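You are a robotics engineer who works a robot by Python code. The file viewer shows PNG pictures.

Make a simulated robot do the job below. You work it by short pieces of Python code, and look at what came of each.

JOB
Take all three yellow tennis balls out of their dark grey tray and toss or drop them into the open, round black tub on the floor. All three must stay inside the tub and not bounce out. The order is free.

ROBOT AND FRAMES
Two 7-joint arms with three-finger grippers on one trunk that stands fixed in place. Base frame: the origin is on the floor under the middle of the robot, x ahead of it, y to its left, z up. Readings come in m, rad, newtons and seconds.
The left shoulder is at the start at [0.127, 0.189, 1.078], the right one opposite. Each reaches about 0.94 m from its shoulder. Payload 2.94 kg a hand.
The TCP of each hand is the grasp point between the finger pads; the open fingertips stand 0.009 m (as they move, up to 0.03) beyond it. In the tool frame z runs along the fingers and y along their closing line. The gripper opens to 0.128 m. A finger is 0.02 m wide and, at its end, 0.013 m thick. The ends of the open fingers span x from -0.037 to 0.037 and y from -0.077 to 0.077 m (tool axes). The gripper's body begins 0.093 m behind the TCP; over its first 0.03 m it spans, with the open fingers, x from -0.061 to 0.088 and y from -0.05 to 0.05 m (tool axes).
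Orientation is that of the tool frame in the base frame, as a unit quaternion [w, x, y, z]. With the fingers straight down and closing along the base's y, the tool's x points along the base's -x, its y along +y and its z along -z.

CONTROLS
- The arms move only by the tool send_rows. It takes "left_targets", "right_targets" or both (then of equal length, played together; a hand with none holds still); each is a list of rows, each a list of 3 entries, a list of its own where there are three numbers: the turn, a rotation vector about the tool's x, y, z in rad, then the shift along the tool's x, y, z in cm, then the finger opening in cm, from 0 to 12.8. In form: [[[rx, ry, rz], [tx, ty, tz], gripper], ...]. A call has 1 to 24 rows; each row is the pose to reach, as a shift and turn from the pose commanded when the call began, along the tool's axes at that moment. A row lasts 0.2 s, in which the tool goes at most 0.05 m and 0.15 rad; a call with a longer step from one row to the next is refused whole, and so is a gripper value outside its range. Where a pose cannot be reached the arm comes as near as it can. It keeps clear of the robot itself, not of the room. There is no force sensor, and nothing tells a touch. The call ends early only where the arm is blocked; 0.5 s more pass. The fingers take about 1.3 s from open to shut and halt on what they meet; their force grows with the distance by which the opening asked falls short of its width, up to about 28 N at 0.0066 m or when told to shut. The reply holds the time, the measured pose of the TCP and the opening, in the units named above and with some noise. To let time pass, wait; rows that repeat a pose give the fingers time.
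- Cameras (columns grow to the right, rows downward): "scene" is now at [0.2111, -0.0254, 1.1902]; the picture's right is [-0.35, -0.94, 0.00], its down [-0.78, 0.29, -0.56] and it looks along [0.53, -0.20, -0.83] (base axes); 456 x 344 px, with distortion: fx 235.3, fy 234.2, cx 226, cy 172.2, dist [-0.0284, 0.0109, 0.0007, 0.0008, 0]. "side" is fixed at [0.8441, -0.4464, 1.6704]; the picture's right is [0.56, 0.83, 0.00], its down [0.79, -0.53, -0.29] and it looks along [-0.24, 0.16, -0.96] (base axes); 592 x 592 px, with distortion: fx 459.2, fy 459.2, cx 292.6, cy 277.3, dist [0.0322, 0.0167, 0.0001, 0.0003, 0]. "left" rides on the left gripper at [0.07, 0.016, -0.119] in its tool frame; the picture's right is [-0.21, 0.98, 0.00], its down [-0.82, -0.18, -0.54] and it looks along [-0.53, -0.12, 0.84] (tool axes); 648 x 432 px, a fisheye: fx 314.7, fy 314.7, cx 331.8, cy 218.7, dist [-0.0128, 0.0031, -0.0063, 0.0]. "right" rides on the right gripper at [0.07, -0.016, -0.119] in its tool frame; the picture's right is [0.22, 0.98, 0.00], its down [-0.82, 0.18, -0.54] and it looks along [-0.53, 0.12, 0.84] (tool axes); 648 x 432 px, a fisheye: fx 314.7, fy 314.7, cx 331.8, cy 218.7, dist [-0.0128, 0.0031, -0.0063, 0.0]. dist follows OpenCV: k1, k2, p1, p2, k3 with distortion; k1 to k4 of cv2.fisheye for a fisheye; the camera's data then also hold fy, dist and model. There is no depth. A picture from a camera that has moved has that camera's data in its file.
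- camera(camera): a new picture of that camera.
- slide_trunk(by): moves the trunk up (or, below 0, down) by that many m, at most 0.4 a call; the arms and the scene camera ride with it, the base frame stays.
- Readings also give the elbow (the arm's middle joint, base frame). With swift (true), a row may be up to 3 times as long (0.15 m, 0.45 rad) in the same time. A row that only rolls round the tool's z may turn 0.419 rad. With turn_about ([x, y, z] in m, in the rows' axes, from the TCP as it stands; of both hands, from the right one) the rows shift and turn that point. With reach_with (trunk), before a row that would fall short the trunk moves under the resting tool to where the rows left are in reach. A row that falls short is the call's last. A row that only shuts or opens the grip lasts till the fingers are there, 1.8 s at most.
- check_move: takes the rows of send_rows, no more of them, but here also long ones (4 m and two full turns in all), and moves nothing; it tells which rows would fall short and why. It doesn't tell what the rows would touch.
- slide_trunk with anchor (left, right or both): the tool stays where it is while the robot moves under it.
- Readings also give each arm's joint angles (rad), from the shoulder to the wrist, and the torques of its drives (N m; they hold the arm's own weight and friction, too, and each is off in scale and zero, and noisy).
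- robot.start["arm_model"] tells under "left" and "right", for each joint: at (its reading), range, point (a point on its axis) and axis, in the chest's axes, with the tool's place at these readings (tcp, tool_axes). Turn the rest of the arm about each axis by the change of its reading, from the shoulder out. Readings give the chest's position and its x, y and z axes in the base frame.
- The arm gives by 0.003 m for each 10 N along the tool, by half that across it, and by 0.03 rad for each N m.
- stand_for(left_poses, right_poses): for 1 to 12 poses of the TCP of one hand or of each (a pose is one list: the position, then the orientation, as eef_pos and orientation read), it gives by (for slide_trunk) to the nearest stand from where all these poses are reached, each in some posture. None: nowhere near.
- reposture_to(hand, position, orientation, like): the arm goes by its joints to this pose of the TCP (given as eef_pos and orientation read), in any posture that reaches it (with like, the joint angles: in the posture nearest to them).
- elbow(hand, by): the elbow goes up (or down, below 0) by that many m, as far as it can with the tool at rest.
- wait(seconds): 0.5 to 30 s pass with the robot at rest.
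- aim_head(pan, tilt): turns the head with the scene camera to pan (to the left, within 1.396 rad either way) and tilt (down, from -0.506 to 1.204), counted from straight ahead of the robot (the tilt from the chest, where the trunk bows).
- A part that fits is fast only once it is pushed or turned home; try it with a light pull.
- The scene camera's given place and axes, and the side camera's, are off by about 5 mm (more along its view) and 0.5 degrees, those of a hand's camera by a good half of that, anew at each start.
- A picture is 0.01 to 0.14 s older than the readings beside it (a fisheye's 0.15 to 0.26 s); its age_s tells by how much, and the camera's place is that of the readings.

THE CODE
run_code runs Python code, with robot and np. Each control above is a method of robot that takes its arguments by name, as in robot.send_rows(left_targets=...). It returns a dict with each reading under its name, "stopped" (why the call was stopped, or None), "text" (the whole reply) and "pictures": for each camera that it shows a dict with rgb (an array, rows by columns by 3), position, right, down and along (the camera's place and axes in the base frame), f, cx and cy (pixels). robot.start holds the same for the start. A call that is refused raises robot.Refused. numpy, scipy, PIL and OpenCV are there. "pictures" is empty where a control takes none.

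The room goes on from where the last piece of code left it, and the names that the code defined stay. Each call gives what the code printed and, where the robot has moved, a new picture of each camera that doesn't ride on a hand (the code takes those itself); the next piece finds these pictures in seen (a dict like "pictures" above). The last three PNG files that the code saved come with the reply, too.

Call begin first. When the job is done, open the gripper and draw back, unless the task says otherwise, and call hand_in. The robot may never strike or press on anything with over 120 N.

Request:
begin()

```text
The code runs in /workdir/runs/start0.
t: 0.0
left_eef_pos: [0.5832, 0.0138, 0.9876]
left_orientation: [0.001, 0.001, 1.0, 0.001]
left_gripper_width: 0.1281
left_joint angles: [2.142, 0.906, -0.997, 1.698, -1.447, 1.89, -1.838]
left_joint torques: [23.94, 4.63, 11.3, -1.4, 0.03, 0.09, -0.07]
left_elbow: [0.4696, 0.313, 1.1169]
right_eef_pos: [0.4824, -0.4277, 1.0183]
right_orientation: [0.0, -0.001, 1.0, -0.001]
right_gripper_width: 0.128
right_joint angles: [1.007, 2.251, -0.354, 1.827, 2.164, -1.487, 0.272]
right_joint torques: [12.68, 15.23, 7.64, -5.84, -0.07, 0.06, 0.02]
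right_elbow: [0.1528, -0.4959, 1.2652]
trunk travel left (down, up): [-0.275, 0.272]
chest position: [0.0775, 0.0001, 1.0753]
chest axes: [[0.8114, 0.0, -0.5845], [0.0, 1.0, 0.0], [0.5845, 0.0, 0.8114]]
head pan, tilt: [-0.354, 0.974]
at 0 s; pictures: scene, side
```

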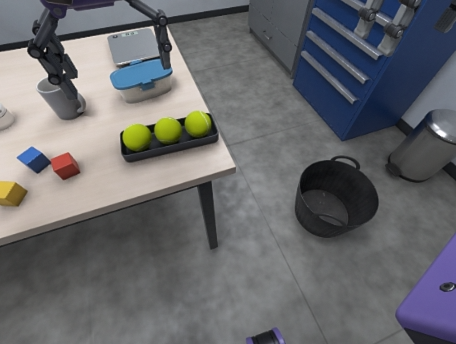

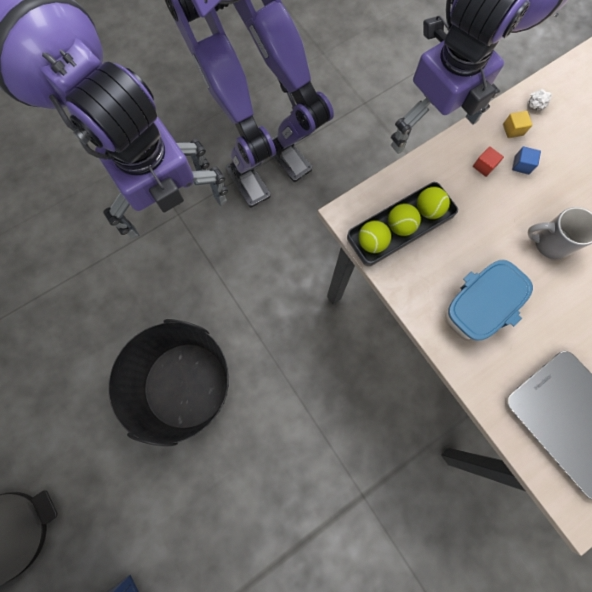

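```python
import numpy as np, cv2, json
from PIL import Image
st=robot.start
print(st.keys())
for k,v in st.items():
    if k not in('pictures','text'): print(k,v)
for c,p in st['pictures'].items():
    print(c,{k:v for k,v in p.items() if k!='rgb'})
def save(p,name,s=2,crop=None):
    im=p['rgb'] if isinstance(p,dict) else p
    if crop: im=im[crop[1]:crop[3],crop[0]:crop[2]]
    Image.fromarray(im).resize((int(im.shape[1]*s),int(im.shape[0]*s)),Image.LANCZOS).save(name)
save(st['pictures']['scene'],'scene.png',3)
save(st['pictures']['side'],'side.png',2)
r=robot.camera(camera='right'); print(r.keys()); print({k:v for k,v in r['pictures']['right'].items() if k!='rgb'})
save(r['pictures']['right'],'right.png',2)
```

```text
dict_keys(['stopped', 'text', 't', 'left_eef_pos', 'left_orientation', 'left_gripper_width', 'left_joint angles', 'left_joint torques', 'left_elbow', 'right_eef_pos', 'right_orientation', 'right_gripper_width', 'right_joint angles', 'right_joint torques', 'right_elbow', 'trunk travel left (down, up)', 'chest position', 'chest axes', 'head pan, tilt', 'pictures', 'arm_model'])
stopped None
t 0.0
left_eef_pos [0.5832, 0.0138, 0.9876]
left_orientation [0.001, 0.001, 1.0, 0.001]
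left_gripper_width 0.1281
left_joint angles [2.142, 0.906, -0.997, 1.698, -1.447, 1.89, -1.838]
left_joint torques [23.94, 4.63, 11.3, -1.4, 0.03, 0.09, -0.07]
left_elbow [0.4696, 0.313, 1.1169]
right_eef_pos [0.4824, -0.4277, 1.0183]
right_orientation [0.0, -0.001, 1.0, -0.001]
right_gripper_width 0.128
right_joint angles [1.007, 2.251, -0.354, 1.827, 2.164, -1.487, 0.272]
right_joint torques [12.68, 15.23, 7.64, -5.84, -0.07, 0.06, 0.02]
right_elbow [0.1528, -0.4959, 1.2652]
trunk travel left (down, up) [-0.275, 0.272]
chest position [0.0775, 0.0001, 1.0753]
chest axes [[0.8114, 0.0, -0.5845], [0.0, 1.0, 0.0], [0.5845, 0.0, 0.8114]]
head pan, tilt [-0.354, 0.974]
arm_model {'left': {'at': [2.14222, 0.90652, -0.99606, 1.69855, -1.44653, 1.88984, -1.83748], 'range': [[-1.15192, 2.96706], [-0.40143, 2.56563], [-2.56563, 2.56563], [0.03491, 2.51327], [-2.86234, 2.86234], [-2.00713, 2.00713], [-3.00197, 3.00197]], 'point': [[0.02, 0.1256, 0.0], [0.0381, 0.1888, 0.0317], [0.1136, 0.2339, 0.0965], [0.2931, 0.3119, 0.2626], [0.317, 0.2228, 0.326], [0.3215, 0.0135, 0.4176], [0.3537, 0.0135, 0.373]], 'axis': [[0.0, -0.9553, -0.2955], [-0.5409, -0.2486, 0.8035], [-0.6911, -0.4132, -0.593], [0.7146, -0.2676, -0.6463], [-0.0195, 0.916, -0.4007], [0.7824, 0.2635, 0.5643], [-0.585, 0.0, 0.8111]], 'slides': [False, False, False, False, False, False, False], 'tcp': [0.4607, 0.0135, 0.2245], 'tool_axes': [[-0.8111, 0.0, -0.585], [0.0, 1.0, 0.0], [0.585, 0.0, -0.8111]]}, 'right': {'at': [1.00775, 2.252, -0.35413, 1.82736, 2.16421, -1.4872, 0.27245], 'range': [[-1.15192, 2.96706], [-0.40143, 2.56563], [-2.56563, 2.56563], [0.03491, 2.51327], [-2.86234, 2.86234], [-2.00713, 2.00713], [-3.00197, 3.00197]], 'point': [[0.02, -0.1256, 0.0], [0.0382, -0.1956, 0.0096], [0.0039, -0.286, 0.0603],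 [-0.0521, -0.4951, 0.1983], [0.0335, -0.4908, 0.2704], [0.2225, -0.4295, 0.3831], [0.2546, -0.4295, 0.3385]], 'axis': [[0.0, -0.9553, 0.2955], [-0.5337, -0.2499, -0.8079], [-0.3146, -0.8281, 0.464], [-0.5511, 0.5574, 0.621], [0.8274, 0.2685, 0.4933], [0.2185, -0.963, 0.1577], [0.5847, -0.0002, -0.8112]], 'slides': [False, False, False, False, False, False, False], 'tcp': [0.3617, -0.4295, 0.19], 'tool_axes': [[-0.8112, -0.0005, -0.5847], [-0.0003, 1.0, -0.0004], [0.5847, -0.0002, -0.8112]]}}
scene {'position': array([ 0.2111, -0.0254,  1.1902]), 'right': array([-0.3468, -0.9379,  0.    ]), 'down': array([-0.7753,  0.2867, -0.5628]), 'along': array([ 0.5278, -0.1952, -0.8266]), 'f': 235.3, 'cx': 226.0, 'cy': 172.2, 'fy': 234.2, 'dist': array([-0.0284,  0.0109,  0.0007,  0.0008,  0.    ]), 'model': 'radial', 'age_s': 0.08}
right {'position': array([ 0.412 , -0.4441,  1.1372]), 'right': array([-2.144e-01,  9.768e-01,  1.000e-04]), 'down': array([0.8217, 0.1802, 0.5407]), 'along': array([ 0.5281,  0.116 , -0.8412]), 'f': 314.7, 'cx': 331.8, 'cy': 218.7, 'fy': 314.7, 'dist': array([-0.0128,  0.0031, -0.0063,  0.    ]), 'model': 'fisheye', 'age_s': 0.24}
left {'position': array([0.5138, 0.0301, 1.1073]), 'right': array([ 0.2149,  0.9766, -0.0015]), 'down': array([ 0.8215, -0.18  ,  0.541 ]), 'along': array([ 0.5281, -0.1175, -0.841 ]), 'f': 314.7, 'cx': 331.8, 'cy': 218.7, 'fy': 314.7, 'dist': array([-0.0128,  0.0031, -0.0063,  0.    ]), 'model': 'fisheye', 'age_s': 0.206}
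side {'position': array([ 0.8441, -0.4464,  1.6704]), 'right': array([0.5585, 0.8295, 0.    ]), 'down': array([ 0.7938, -0.5344, -0.2903]), 'along': array([-0.2408,  0.1621, -0.9569]), 'f': 459.2, 'cx': 292.6, 'cy': 277.3, 'fy': 459.2, 'dist': array([0.0322, 0.0167, 0.0001, 0.0003, 0.    ]), 'model': 'radial', 'age_s': 0.102}
dict_keys(['stopped', 'text', 'taken', 'pictures'])
{'position': array([ 0.412 , -0.4441,  1.1372]), 'right': array([-2.144e-01,  9.768e-01,  1.000e-04]), 'down': array([0.8217, 0.1802, 0.5407]), 'along': array([ 0.5281,  0.116 , -0.8412]), 'f': 314.7, 'cx': 331.8, 'cy': 218.7, 'fy': 314.7, 'dist': array([-0.0128,  0.0031, -0.0063,  0.    ]), 'model': 'fisheye', 'age_s': 0.24}
at 0 s; pictures: scene.png, side.png, right.png
```

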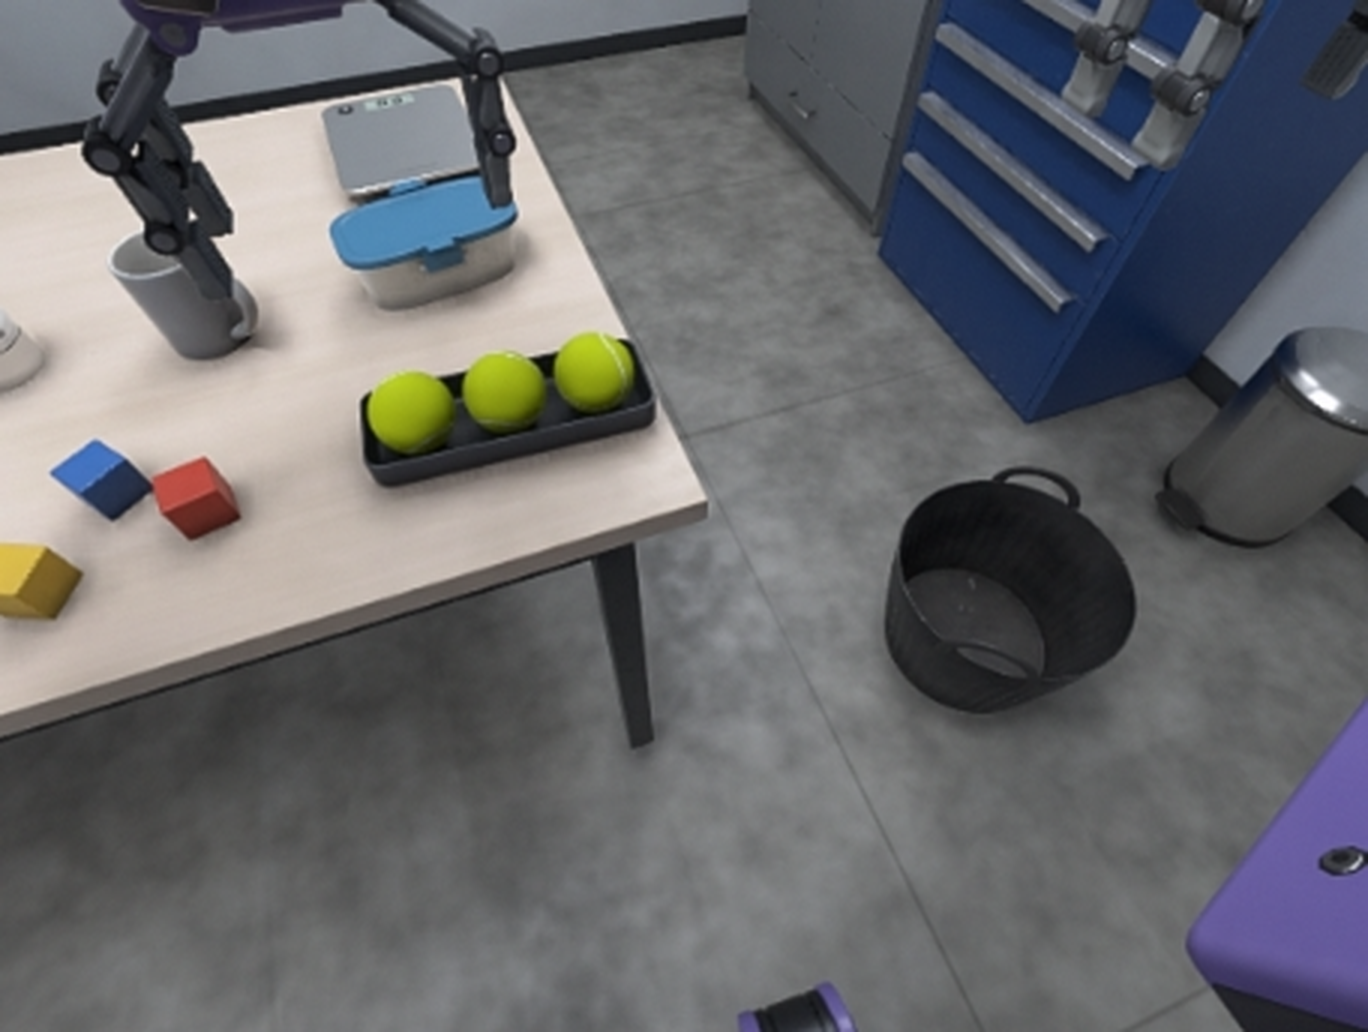

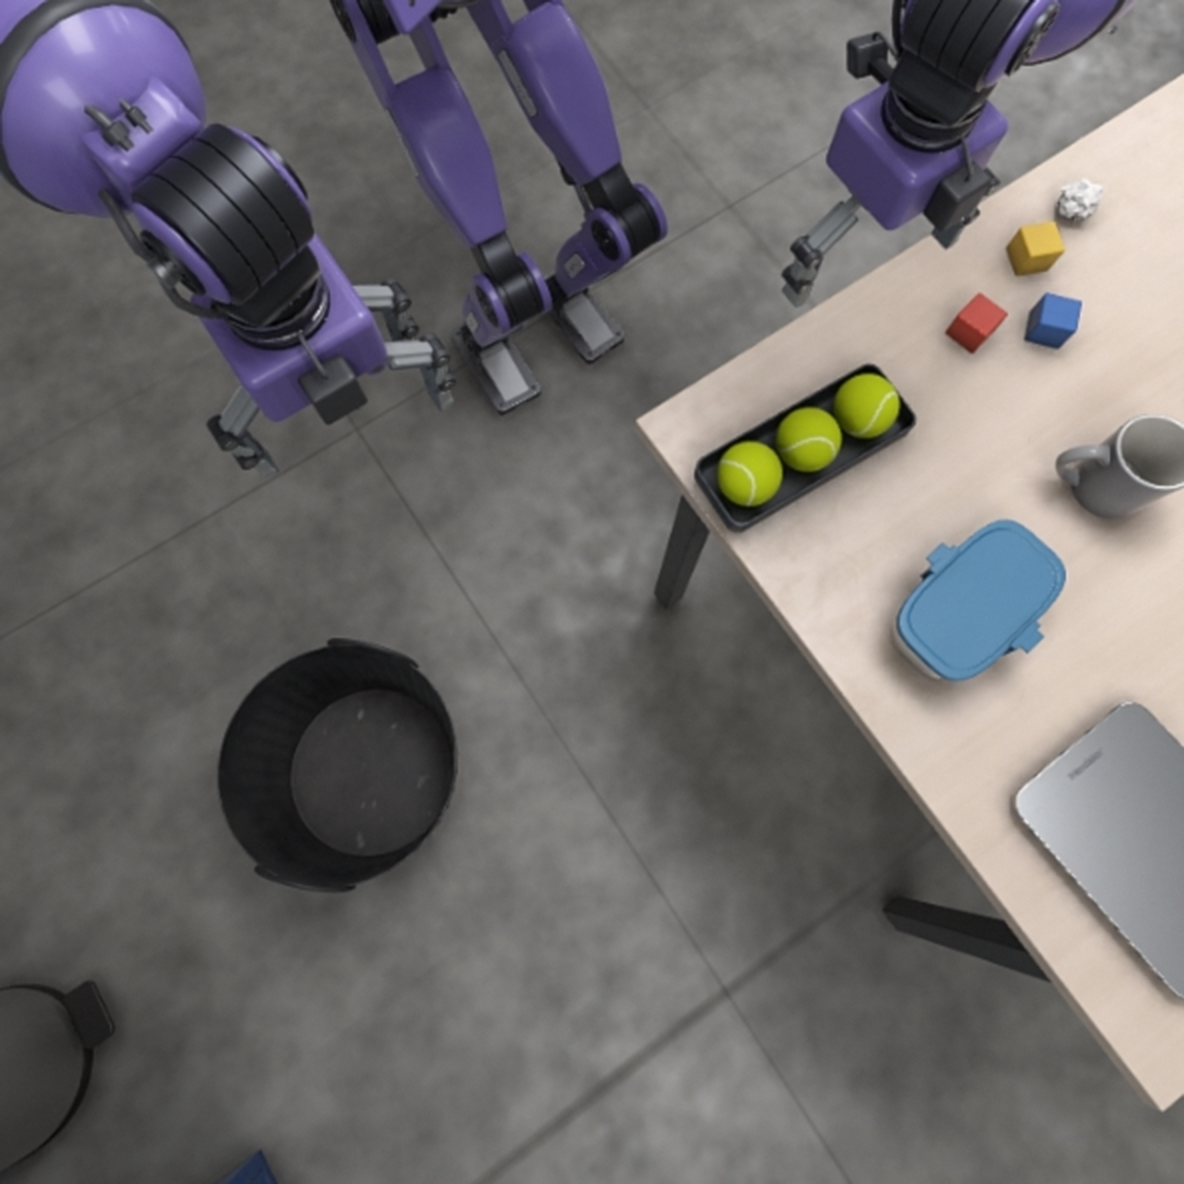

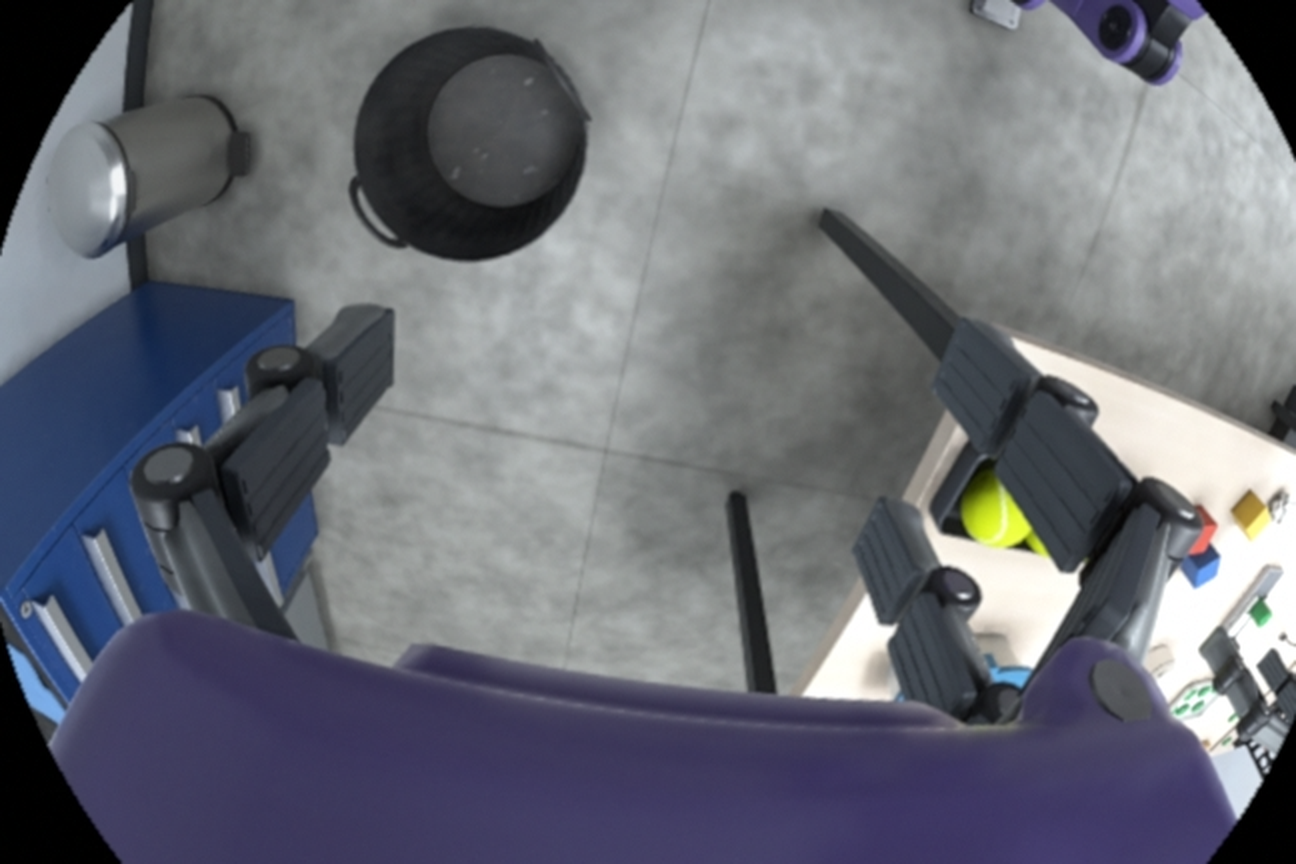

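```python
from scipy.spatial.transform import Rotation as R
from scipy.optimize import least_squares
def Kmat(p): return np.array([[p['f'],0,p['cx']],[0,p.get('fy',p['f']),p['cy']],[0,0,1.]])
def Rc(p):
    M=np.array([p['right'],p['down'],p['along']]).T
    u,s,vt=np.linalg.svd(M); return u@vt
def ray(p,uv):
    a=np.array(uv,float).reshape(-1,1,2)
    if p['model']=='fisheye': n=cv2.fisheye.undistortPoints(a,Kmat(p),np.array(p['dist'],float))
    else: n=cv2.undistortPoints(a,Kmat(p),np.array(p['dist'],float))
    n=n.reshape(-1,2); d=np.c_[n,np.ones(len(n))]@Rc(p).T
    d/=np.linalg.norm(d,axis=1)[:,None]
    return d[0] if np.ndim(uv)==1 else d
def proj(p,X):
    X2=np.array(X,float).reshape(-1,3)
    c=(X2-p['position'])@Rc(p)
    if p['model']=='fisheye':
        r=np.hypot(c[:,0],c[:,1]); th=np.arctan2(r,c[:,2]); k=p['dist']
        td=th*(1+k[0]*th**2+k[1]*th**4+k[2]*th**6+k[3]*th**8)
        uv=np.c_[p['f']*td*c[:,0]/r+p['cx'],p['fy']*td*c[:,1]/r+p['cy']]
    else:
        uv=cv2.projectPoints(c,np.zeros(3),np.zeros(3),Kmat(p),np.array(p['dist'],float))[0].reshape(-1,2)
    return uv[0] if np.ndim(X)==1 else uv
def tri(obs):
    A=np.zeros((3,3));b=np.zeros(3);L=[]
    for p,uv in obs:
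        d=ray(p,uv);M=np.eye(3)-np.outer(d,d);A+=M;b+=M@p['position'];L.append((M,p['position']))
    X=np.linalg.solve(A,b)
    return X,[round(float(np.linalg.norm(M@(X-o))),4) for M,o in L]
def onz(p,uv,z):
    d=ray(p,uv); 
    if d.ndim==1: return p['position']+d*(z-p['position'][2])/d[2]
    return p['position']+d*((z-p['position'][2])/d[:,2])[:,None]
P0=st['pictures']; sc,sd,rc,lc=P0['scene'],P0['side'],P0['right'],P0['left']
def s3(u,v,s): return ((u+.5)/s-.5,(v+.5)/s-.5)
np.set_printoptions(precision=4,suppress=True)
for n,a,b in [('b1',(594,372),(750,473)),('b2',(504,392),(809,439)),('b3',(411,412),(867,405)),('corner',(706,502),(638,420)),('leg',(641,745),(667,603))]:
    print(n,tri([(sc,s3(*a,3)),(sd,s3(*b,2))]))
print('tub bottom',tri([(rc,s3(503,130,2)),(sd,s3(372,773,2))]))
print('tub rim',tri([(rc,s3(471,144,2)),(sd,s3(338,765,2)),(sc,s3(1018,580,3))]))
save(lc,'left.png',2)
def bright(p,g=0.5): return (255*(p['rgb']/255.)**g).astype(np.uint8)
save(bright(sd),'a.png',6,(90,300,250,460))
save(bright(sc),'b.png',8,(280,140,400,250))
```

```text
b1 (array([ 0.6395, -0.1055,  0.7761]), [0.003, 0.003])
b2 (array([ 0.6435, -0.0305,  0.7754]), [0.0028, 0.0028])
b3 (array([0.6473, 0.044 , 0.7761]), [0.0029, 0.0029])
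corner (array([ 0.5096, -0.1551,  0.736 ]), [0.0033, 0.0033])
leg (array([ 0.5762, -0.084 , -0.0485]), [0.0054, 0.0054])
tub bottom (array([ 0.5492, -0.7007,  0.0181]), [0.0022, 0.0022])
tub rim (array([ 0.5433, -0.7063,  0.2208]), [0.0092, 0.0032, 0.0123])
at 0 s; pictures: left.png, a.png, b.png
```

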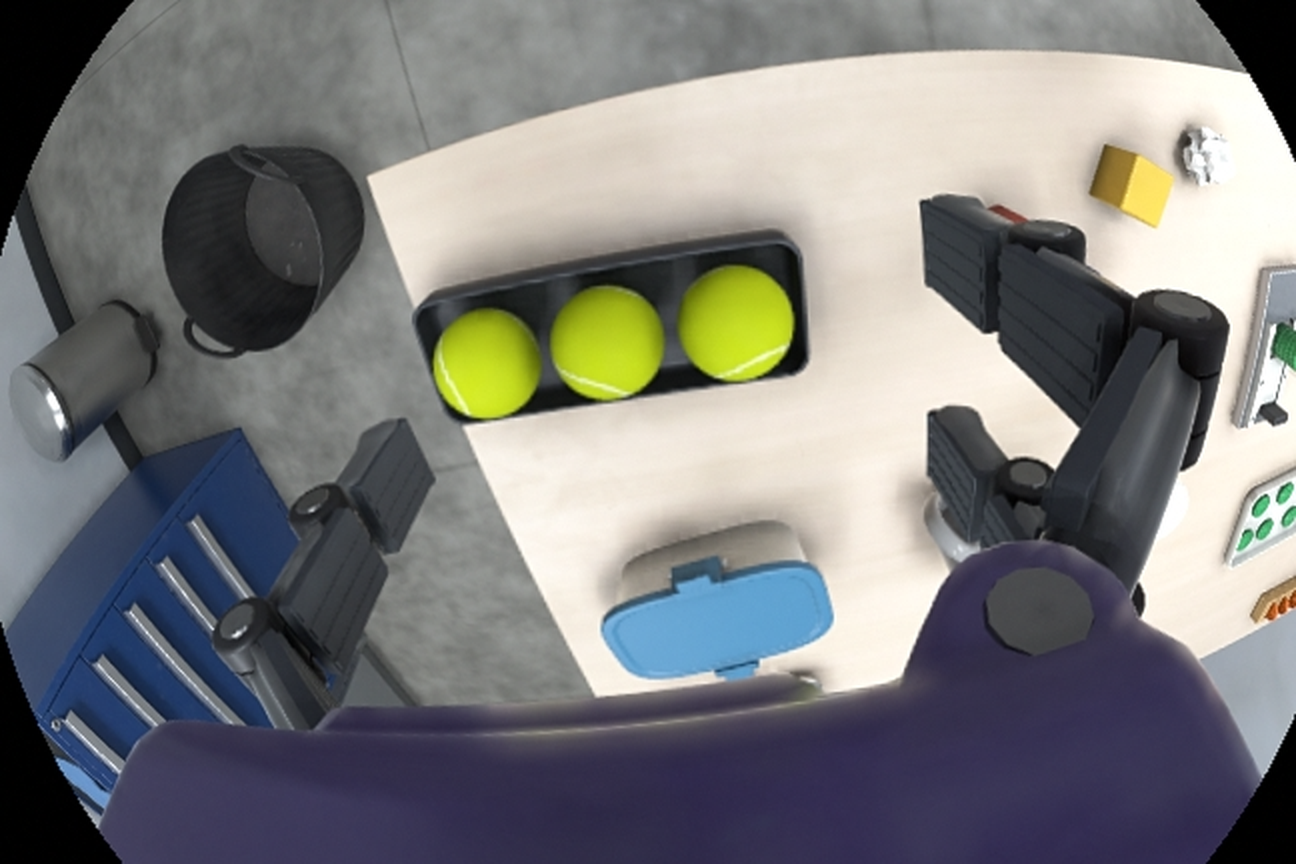

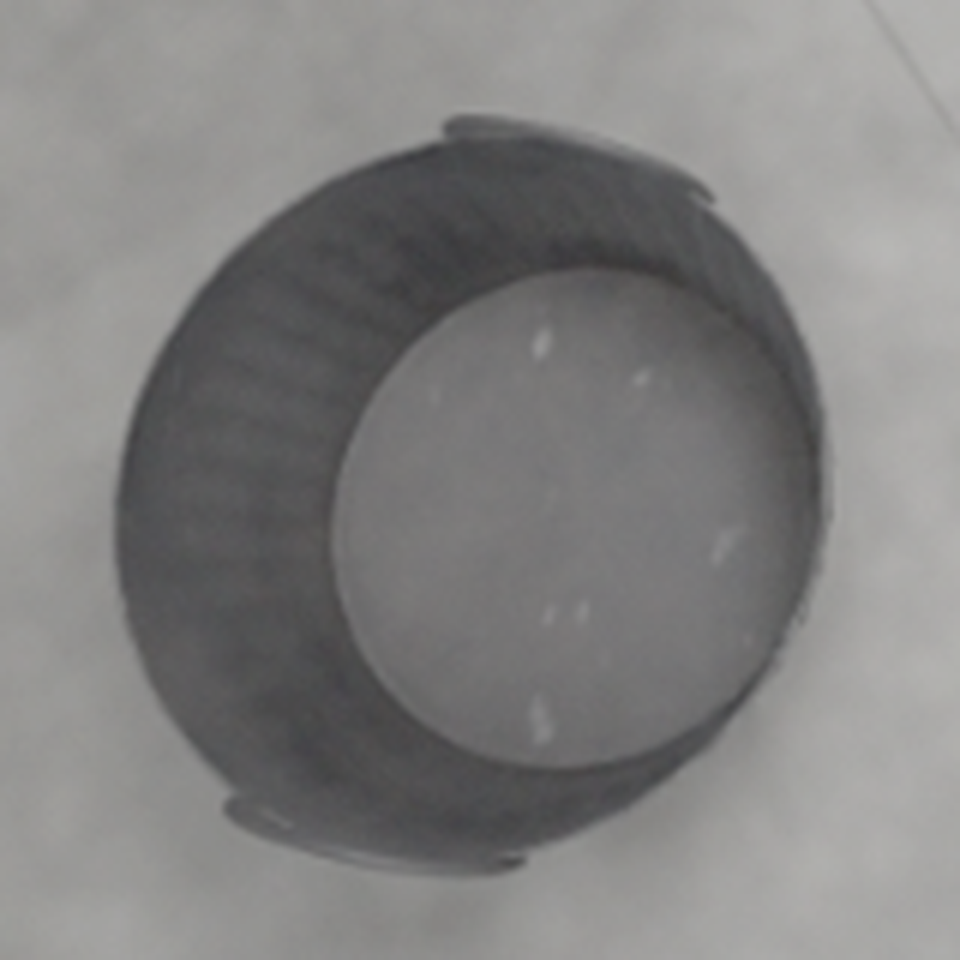

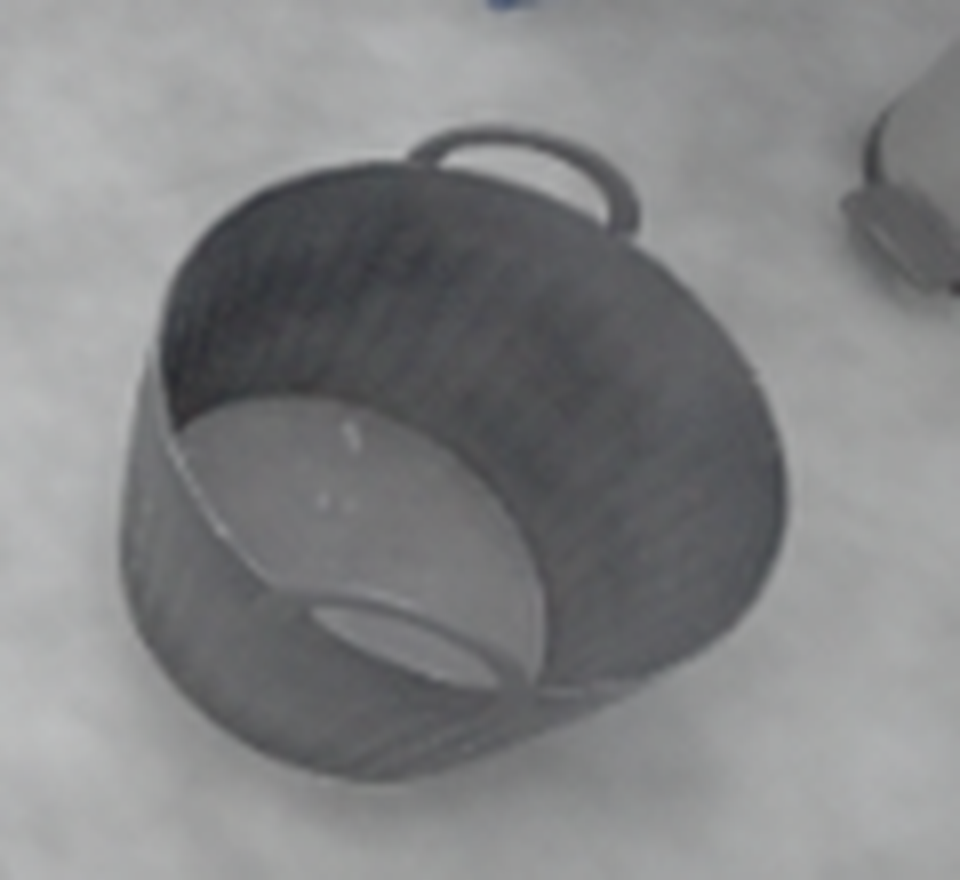

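```python
from scipy import ndimage as ndi
def ballmask(p):
    h=cv2.cvtColor(p['rgb'],cv2.COLOR_RGB2HSV)
    return (h[...,0]>28)&(h[...,0]<48)&(h[...,1]>110)&(h[...,2]>45)
def fitball(p,X0,rad=0.033):
    m=ballmask(p); m=ndi.binary_fill_holes(ndi.binary_closing(m,iterations=2))
    cs,_=cv2.findContours(m.astype(np.uint8),cv2.RETR_LIST,cv2.CHAIN_APPROX_NONE)
    pts=np.vstack([c.reshape(-1,2) for c in cs]).astype(float)
    D=ray(p,pts); d0=X0-p['position']; L=np.linalg.norm(d0); d0/=L; a0=np.arcsin(rad/L)
    for it,tol in enumerate([0.3,0.15,0.08]):
        an=np.arccos(np.clip(D@d0,-1,1)); sel=np.abs(an-a0)<tol*a0
        def f(x):
            d=ray(p,x[:2]); return (np.arccos(np.clip(D[sel]@d,-1,1))-x[2])*p['f']
        s=least_squares(f,np.r_[proj(p,p['position']+d0),a0],loss='soft_l1',f_scale=0.5,x_scale=[1,1,1/300],diff_step=1e-4)
        d0=ray(p,s.x[:2]); a0=s.x[2]
    return s.x[:2],a0+0.5/p['f'],sel.sum()
B=[np.array([0.6395,-0.1055,0.776]),np.array([0.6435,-0.0305,0.776]),np.array([0.6473,0.044,0.776])]
for i in range(3):
    obs=[];aa=[]
    for p in (sc,sd,lc):
        uv,a,n=fitball(p,B[i]); obs.append((p,uv)); aa.append(a)
    X,e=tri(obs); print(i,X,e,[round(np.sin(a)*np.linalg.norm(X-p['position']),4) for a,p in zip(aa,(sc,sd,lc))], 'sd+lc',tri(obs[1:]))
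save(bright(sd,0.6),'a.png',8,(335,170,470,275))
save(bright(sc,0.6),'b.png',9,(110,100,230,175))
save(bright(lc,0.6),'c.png',5,(195,100,420,225))
q=[0,0,1,0]
for z in (0.45,0.35,0.25,0.15):
    print(z,robot.stand_for(right_poses=[[0.545,-0.70,z]+q])['text'])
```

```text
0 [ 0.6418 -0.1064  0.7781] [0.0046, 0.0027, 0.0044] [np.float64(0.0332), np.float64(0.0348), np.float64(0.0334)] sd+lc (array([ 0.6431, -0.1057,  0.7848]), [0.0009, 0.0009])
1 [ 0.6455 -0.0322  0.7784] [0.0044, 0.0027, 0.0044] [np.float64(0.0323), np.float64(0.0345), np.float64(0.0333)] sd+lc (array([ 0.6465, -0.0326,  0.7861]), [0.0004, 0.0004])
2 [0.6493 0.0423 0.7776] [0.0041, 0.0027, 0.0047] [np.float64(0.0329), np.float64(0.0344), np.float64(0.0335)] sd+lc (array([0.65  , 0.04  , 0.7869]), [0.0, 0.0])
0.45 by: -0.2
0.35 by: None
0.25 by: None
0.15 by: None
at 0 s; pictures: scene, side, a.png, b.png, c.png
```

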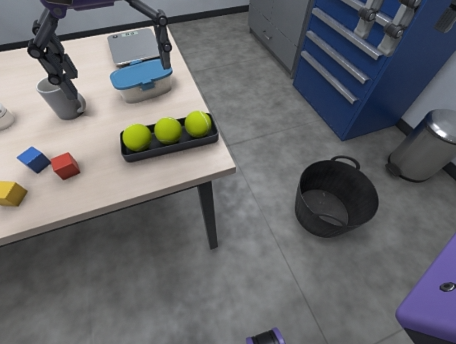

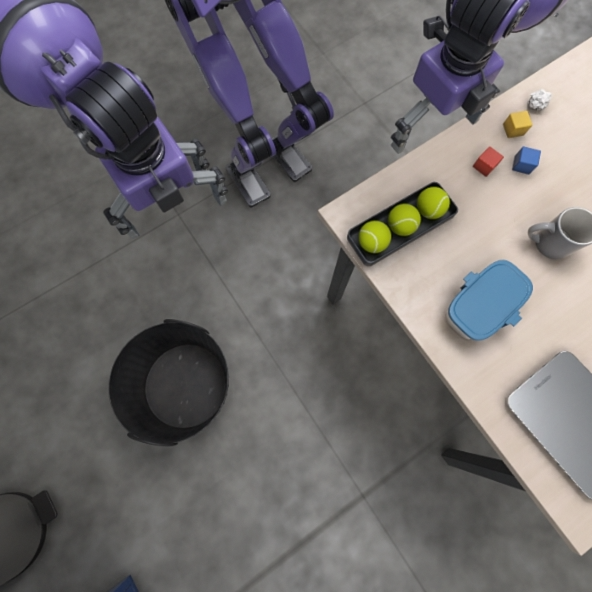

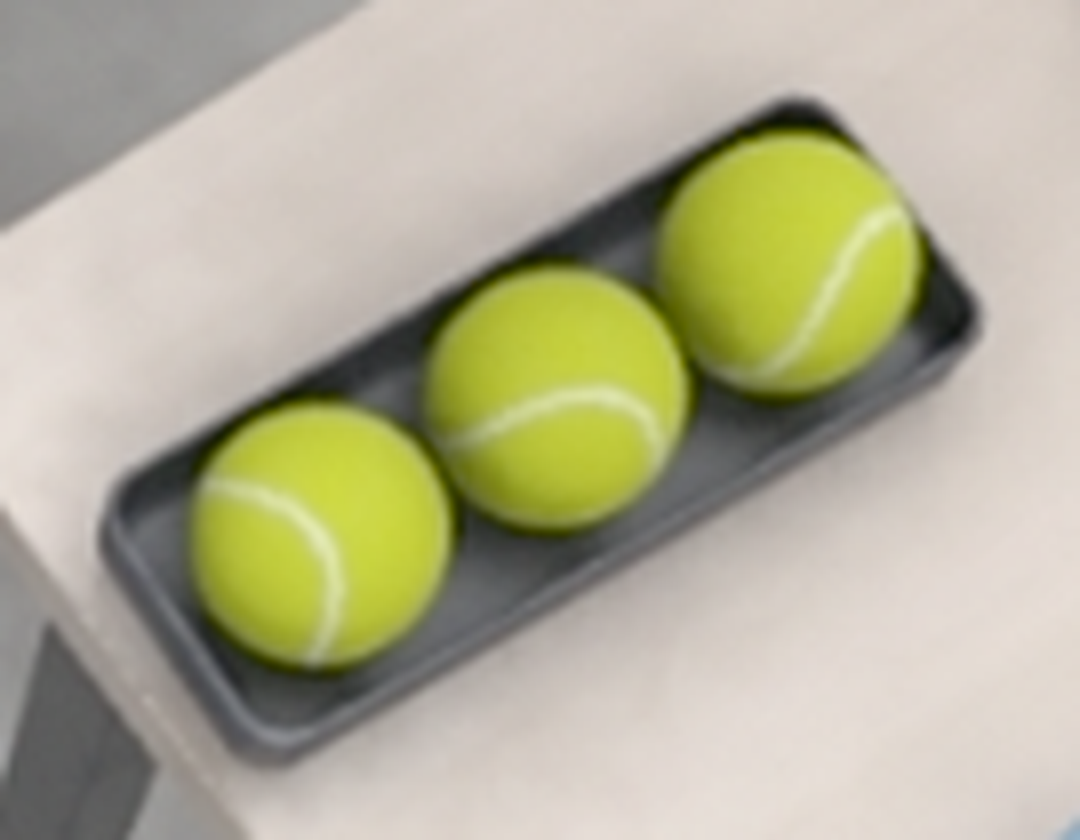

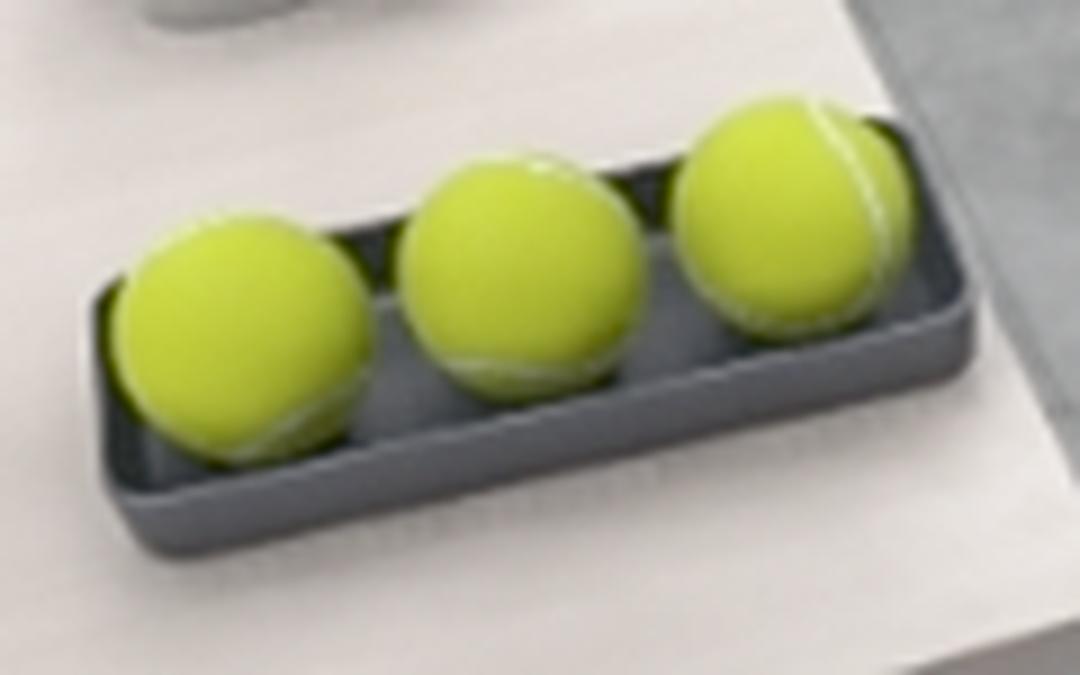

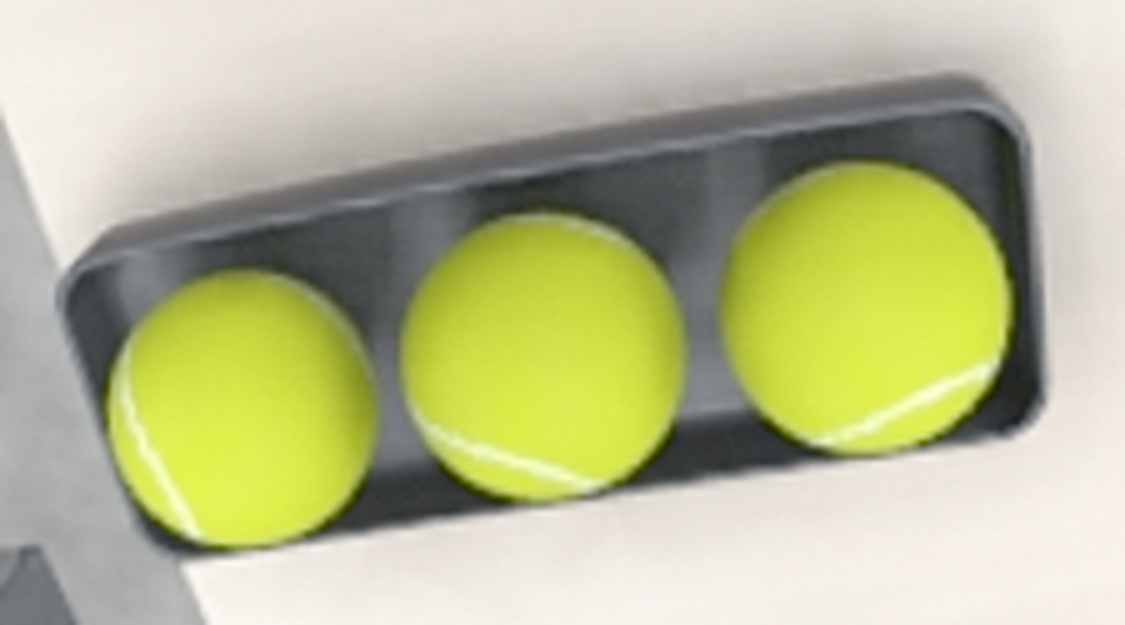

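```python
def dark_contour(p,X,thr):
    g=cv2.GaussianBlur(cv2.cvtColor(p['rgb'],cv2.COLOR_RGB2GRAY),(3,3),0)
    return g
# hand-picked rim points
sdp=[(117,520),(140,390),(215,265),(330,180),(430,143),(730,220),(800,330),(828,450),(810,590),(750,700),(640,800),(550,848),(215,780),(150,670)]
sdp=[(90+s3(u,v,6)[0],300+s3(u,v,6)[1]) for u,v in sdp]
scp=[(160,350),(185,260),(260,190),(380,160),(540,198),(690,285),(770,400),(788,500),(750,605),(640,682),(540,692),(420,675),(270,580),(200,490)]
scp=[(280+s3(u,v,8)[0],140+s3(u,v,8)[1]) for u,v in scp]
rcp=[s3(u,v,2) for u,v in [(355,145),(385,68),(470,27),(587,145),(555,225),(470,261),(385,222)]]
lcp=[s3(u,v,2) for u,v in [(163,240),(178,185),(215,157),(305,200),(324,260),(305,325),(255,351),(190,315)]]
def f(x):
    o=[]
    for p,pts in ((sd,sdp),(sc,scp),(rc,rcp),(lc,lcp)):
        X=onz(p,np.array(pts),x[2]); o+=list(np.hypot(X[:,0]-x[0],X[:,1]-x[1])-x[3])
    return np.array(o)
s=least_squares(f,[0.545,-0.7,0.23,0.17]); print('rim',s.x,np.abs(s.fun).max())
bp=[(332,520),(400,350),(590,268),(760,345),(815,500),(740,690),(560,770),(400,700)]
X=onz(sd,np.array([(90+s3(u,v,6)[0],300+s3(u,v,6)[1]) for u,v in bp]),0.005)
s2=least_squares(lambda x:np.hypot(X[:,0]-x[0],X[:,1]-x[1])-x[2],[0.5,-0.7,0.14]);print('bottom',s2.x)
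def quat(M):
    q=R.from_matrix(M).as_quat(); return [float(q[3]),float(q[0]),float(q[1]),float(q[2])]
def mat(q): return R.from_quat([q[1],q[2],q[3],q[0]]).as_matrix()
Rd=mat([0,0,1,0])
def Rz(a): return R.from_euler('z',a,degrees=True).as_matrix()
u=np.array([0.42,-0.51,0]);u/=np.linalg.norm(u)
def lean(deg,yaw):
    ax=np.cross([0,0,-1],u); return R.from_rotvec(ax*np.radians(deg)).as_matrix()@Rz(yaw)@Rd
for deg in (15,30,45):
  for z in (0.35,0.3,0.25,0.2):
    print(deg,z,[robot.stand_for(right_poses=[[0.53,-0.68,z]+quat(lean(deg,yw))])['text'] for yw in (0,-90,90)])
```

```text
rim [ 0.5467 -0.7012  0.2434  0.1781] 0.013121843025432511
bottom [ 0.5419 -0.6992  0.1424]
15 0.35 ['by: -0.2', 'by: -0.2', 'by: -0.2']
15 0.3 ['by: -0.2', 'by: -0.2', 'by: -0.2']
15 0.25 ['by: -0.2', 'by: -0.2', 'by: -0.2']
15 0.2 ['by: None', 'by: None', 'by: None']
30 0.35 ['by: -0.2', 'by: -0.2', 'by: -0.2']
30 0.3 ['by: -0.2', 'by: -0.2', 'by: -0.2']
30 0.25 ['by: -0.2', 'by: -0.2', 'by: -0.2']
30 0.2 ['by: -0.2', 'by: -0.2', 'by: -0.2']
45 0.35 ['by: -0.2', 'by: -0.2', 'by: -0.2']
45 0.3 ['by: -0.2', 'by: -0.2', 'by: -0.2']
45 0.25 ['by: -0.2', 'by: -0.2', 'by: -0.2']
45 0.2 ['by: -0.2', 'by: -0.2', 'by: -0.2']
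at 0 s; pictures: scene, side
```

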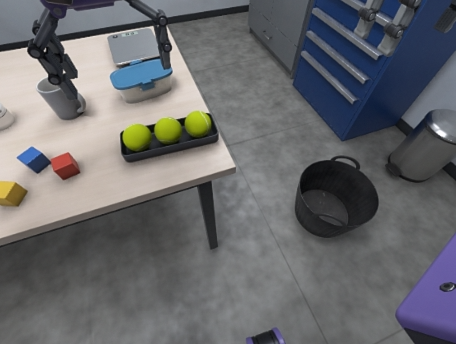

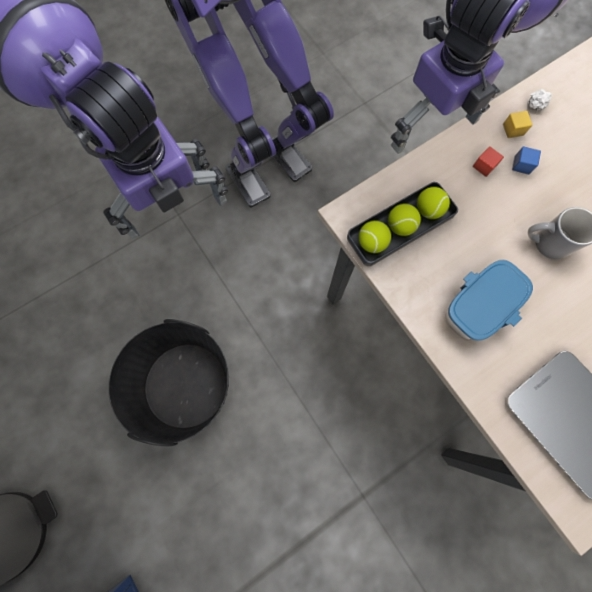

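```python
print('edge',onz(sd,s3(1180,76,2),0.743),onz(sd,s3(638,420,2),0.743),onz(sd,s3(1163,1110,2),0.743))
ims=[]
for pan,tilt in ((1.1,0.8),(-1.2,0.8)):
    r=robot.aim_head(pan=pan,tilt=tilt); ims.append(r['pictures']['scene']['rgb'] if r['pictures'] else robot.camera(camera='scene')['pictures']['scene']['rgb'])
save(np.hstack(ims),'a.png',1.7)
r=robot.aim_head(pan=-0.354,tilt=0.974); print(r['text'])
```

```text
edge [0.5094 0.6475 0.743 ] [ 0.5137 -0.1544  0.743 ] [ 1.3082 -0.1548  0.743 ]
t: 6.0
left_eef_pos: [0.5832, 0.0138, 0.9876]
left_orientation: [0.001, 0.001, 1.0, 0.001]
left_gripper_width: 0.1281
left_joint angles: [2.142, 0.906, -0.997, 1.698, -1.447, 1.89, -1.838]
left_joint torques: [24.19, 4.48, 11.77, -1.37, -0.08, 0.1, -0.06]
left_elbow: [0.4696, 0.313, 1.1169]
right_eef_pos: [0.4824, -0.4277, 1.0183]
right_orientation: [0.0, -0.001, 1.0, -0.001]
right_gripper_width: 0.128
right_joint angles: [1.007, 2.251, -0.354, 1.827, 2.164, -1.487, 0.272]
right_joint torques: [12.31, 15.47, 7.31, -5.71, -0.02, 0.06, 0.01]
right_elbow: [0.1528, -0.4959, 1.2652]
trunk travel left (down, up): [-0.275, 0.272]
chest position: [0.0775, 0.0001, 1.0753]
chest axes: [[0.8114, 0.0, -0.5845], [0.0, 1.0, 0.0], [0.5845, 0.0, 0.8114]]
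head pan, tilt: [-0.414, 0.963]
cut short: leg 1
at 6 s; pictures: scene, side, a.png
```

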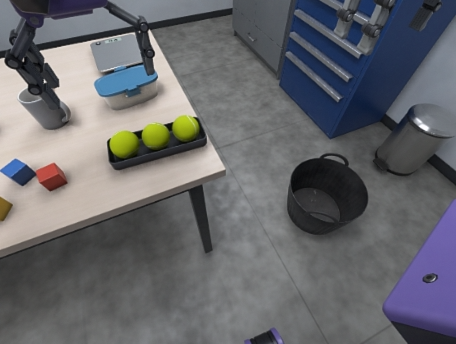

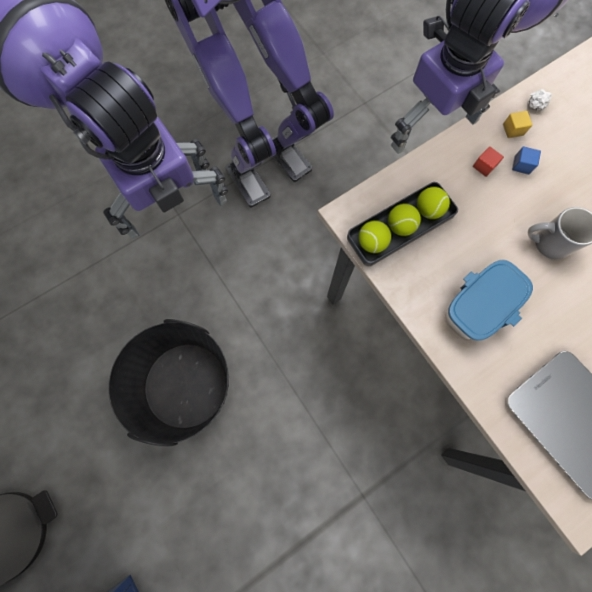

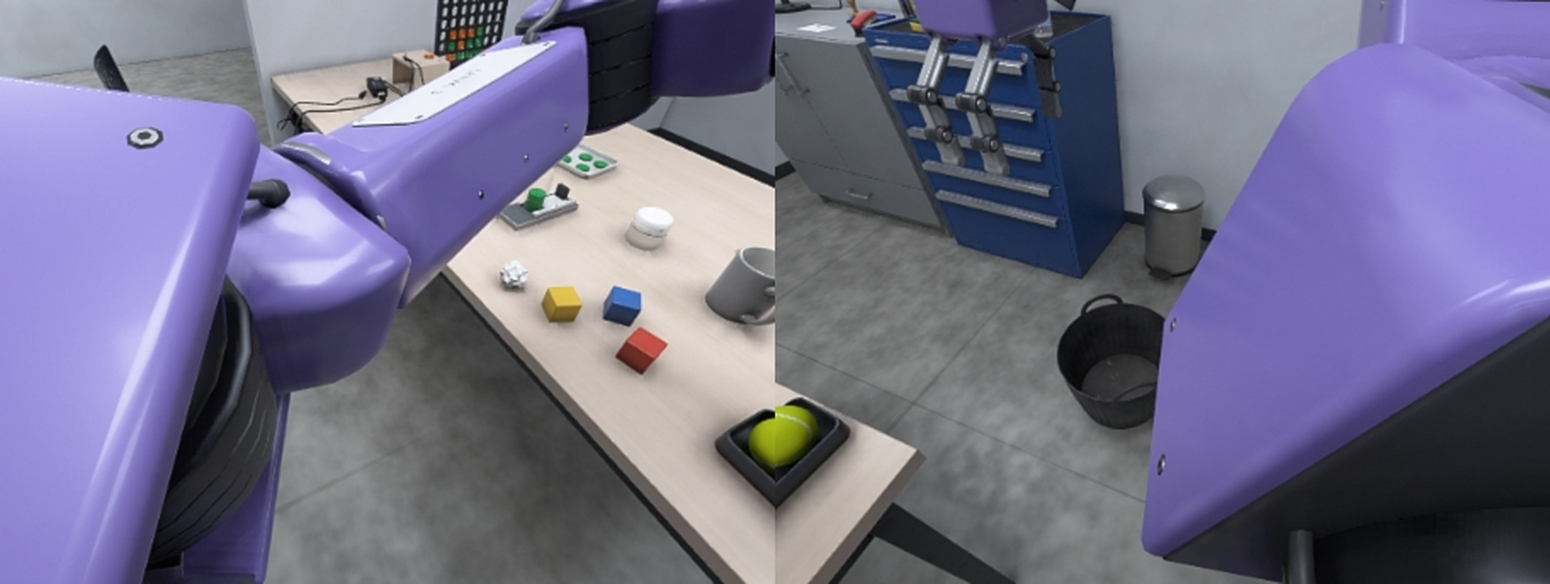

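```python
S={k:v for k,v in r.items() if k not in('pictures',)}
def upd(r):
    for k,v in r.items():
        if k!='pictures': S[k]=v
    return r
def pose(h): return np.array(S[h+'_eef_pos']),mat(S[h+'_orientation'])
G={'left':12.8,'right':12.8}
def mkrows(h,wps,g,step=0.035,rstep=0.11,ease=True):
    # wps: list of (pos,R) ; returns list of absolute poses
    p,M=pose(h); out=[]
    for q,N in wps:
        q=np.array(q,float); rv=R.from_matrix(M.T@N).as_rotvec()
        n=max(1,int(np.ceil(max(np.linalg.norm(q-p)/step,np.linalg.norm(rv)/rstep))))
        for i in range(1,n+1):
            t=i/n; out.append((p+(q-p)*t,M@R.from_rotvec(rv*t).as_matrix()))
        p,M=q,N
    return out
def rel(h,poses,g):
    p,M=pose(h)
    return [[R.from_matrix(M.T@N).as_rotvec().tolist(),(100*M.T@(q-p)).tolist(),g] for q,N in poses]
def brief(h):
    print(h,'t',S['t'],'pos',S[h+'_eef_pos'],'q',S[h+'_orientation'],'w',S[h+'_gripper_width'],'J',S[h+'_joint angles'],'elb',S[h+'_elbow'],'stopped',S['stopped'])
def go(h,wps,g=None,step=0.035,rstep=0.11,**kw):
    if g is None: g=G[h]
    G[h]=g
    ps=mkrows(h,wps,g,step,rstep)
    for i in range(0,len(ps),24):
        r=upd(robot.send_rows(**{h+'_targets':rel(h,ps[i:i+24],g)},**kw))
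        e=np.linalg.norm(pose(h)[0]-ps[min(i+23,len(ps)-1)][0])
        if r['stopped'] or e>0.01:
            print('!!',e,r['text']); return False
    brief(h); return True
def chk(h,wps):
    r=robot.check_move(**{h+'_targets':rel(h,[(np.array(a,float),b) for a,b in wps],G[h])}); print(r['text']); return r
def grip(h,g,n=1):
    G[h]=g; r=upd(robot.send_rows(**{h+'_targets':[[[0,0,0],[0,0,0],g]]*n})); brief(h); return r
AM=st['arm_model']
def fk(h,q,chest=None):
    m=AM[h]; T=np.eye(4); pts=[]
    for i in range(7):
        a=np.array(m['axis'][i]);a/=np.linalg.norm(a);p=np.array(m['point'][i])
        pts.append(T[:3,:3]@p+T[:3,3])
        Rm=R.from_rotvec(a*(q[i]-m['at'][i])).as_matrix(); A=np.eye(4);A[:3,:3]=Rm;A[:3,3]=p-Rm@p; T=T@A
    if chest is None: chest=(S['chest position'],S['chest axes'])
    c=np.array(chest[0]);C=np.array(chest[1]).T
    tcp=c+C@(T[:3,:3]@np.array(m['tcp'])+T[:3,3]); M=C@T[:3,:3]@np.array(m['tool_axes']).T
    return tcp,M,np.array([c+C@x for x in pts])
print(fk('right',S['right_joint angles']))
chk('left',[([0.45,0.25,1.0],Rd),([0.30,0.45,1.0],Rz(30)@Rd)]);
for yw in (90,-90):
    print(yw); chk('right',[([0.55,-0.25,0.98],Rz(yw)@Rd),([0.642,-0.106,0.90],Rz(yw)@Rd),([0.642,-0.106,0.79],Rz(yw)@Rd)])
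```

```text
(array([ 0.4822, -0.4294,  1.0176]), array([[-1.    , -0.0009, -0.0001],
       [-0.0009,  1.    ,  0.0005],
       [ 0.0001,  0.0005, -1.    ]]), array([[ 0.0937, -0.1255,  1.0636],
       [ 0.1141, -0.1955,  1.0608],
       [ 0.116 , -0.286 ,  1.1219],
       [ 0.1514, -0.4952,  1.2664],
       [ 0.263 , -0.4909,  1.2748],
       [ 0.4822, -0.4296,  1.2557],
       [ 0.4821, -0.4295,  1.2007]]))
every row is in reach
90
right hand would fall short: row 2, 3 (row 2: the arm would meet the robot's body; short by 0.113 m and 0.0 rad; another posture of the arm reaches the last pose; with reach_with the robot looks for a place from which the rows are in reach)
-90
right hand would fall short: row 2, 3 (row 2: the arm would meet the robot's body; short by 0.117 m and 0.0 rad; another posture of the arm reaches the last pose; with reach_with the robot looks for a place from which the rows are in reach)
at 6 s; pictures: scene, side
```

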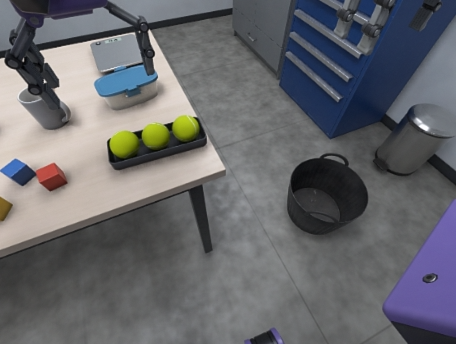

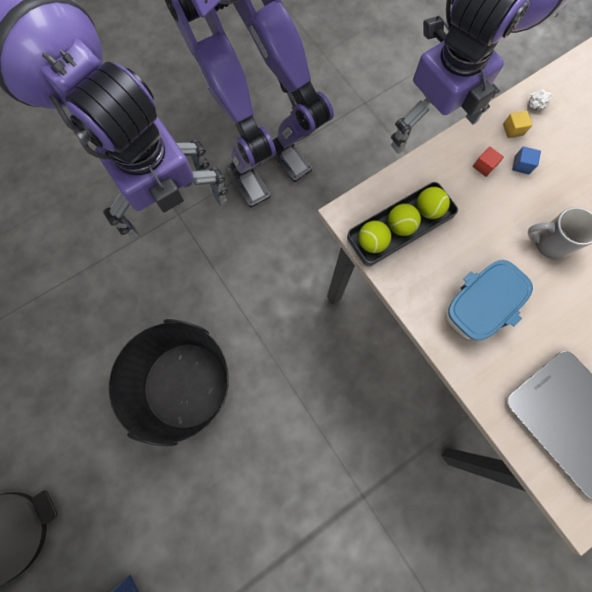

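```python
go('left',[([0.45,0.25,1.0],Rd),([0.30,0.47,1.0],Rz(30)@Rd)])
for yw in (87,-93):
    print(yw); chk('right',[([0.55,-0.25,0.98],Rz(yw)@Rd),([0.642,-0.106,0.90],Rz(yw)@Rd),([0.642,-0.106,0.79],Rz(yw)@Rd),([0.642,-0.106,0.90],Rz(yw)@Rd),([0.65,0.042,0.9],Rz(yw)@Rd),([0.65,0.042,0.79],Rz(yw)@Rd)])
save(robot.camera(camera='left')['pictures']['left'],'a.png',1.5)
```

```text
left t 9.8 pos [0.2974, 0.4694, 0.999] q [0.001, -0.258, 0.966, -0.002] w 0.1281 J [2.241, 2.562, -1.33, 2.231, -1.171, 1.78, -2.405] elb [-0.0281, 0.5095, 1.1516] stopped None
87
right hand would fall short: row 2, 3, 4, 5, 6 (row 2: the arm would meet the robot's body; short by 0.112 m and 0.0 rad; another posture of the arm reaches the last pose; with reach_with the robot looks for a place from which the rows are in reach)
-93
right hand would fall short: row 2, 3, 4, 5, 6 (row 2: the arm would meet the robot's body; short by 0.113 m and 0.0 rad; another posture of the arm reaches the last pose; with reach_with the robot looks for a place from which the rows are in reach)
at 10 s; pictures: scene, side, a.png
```

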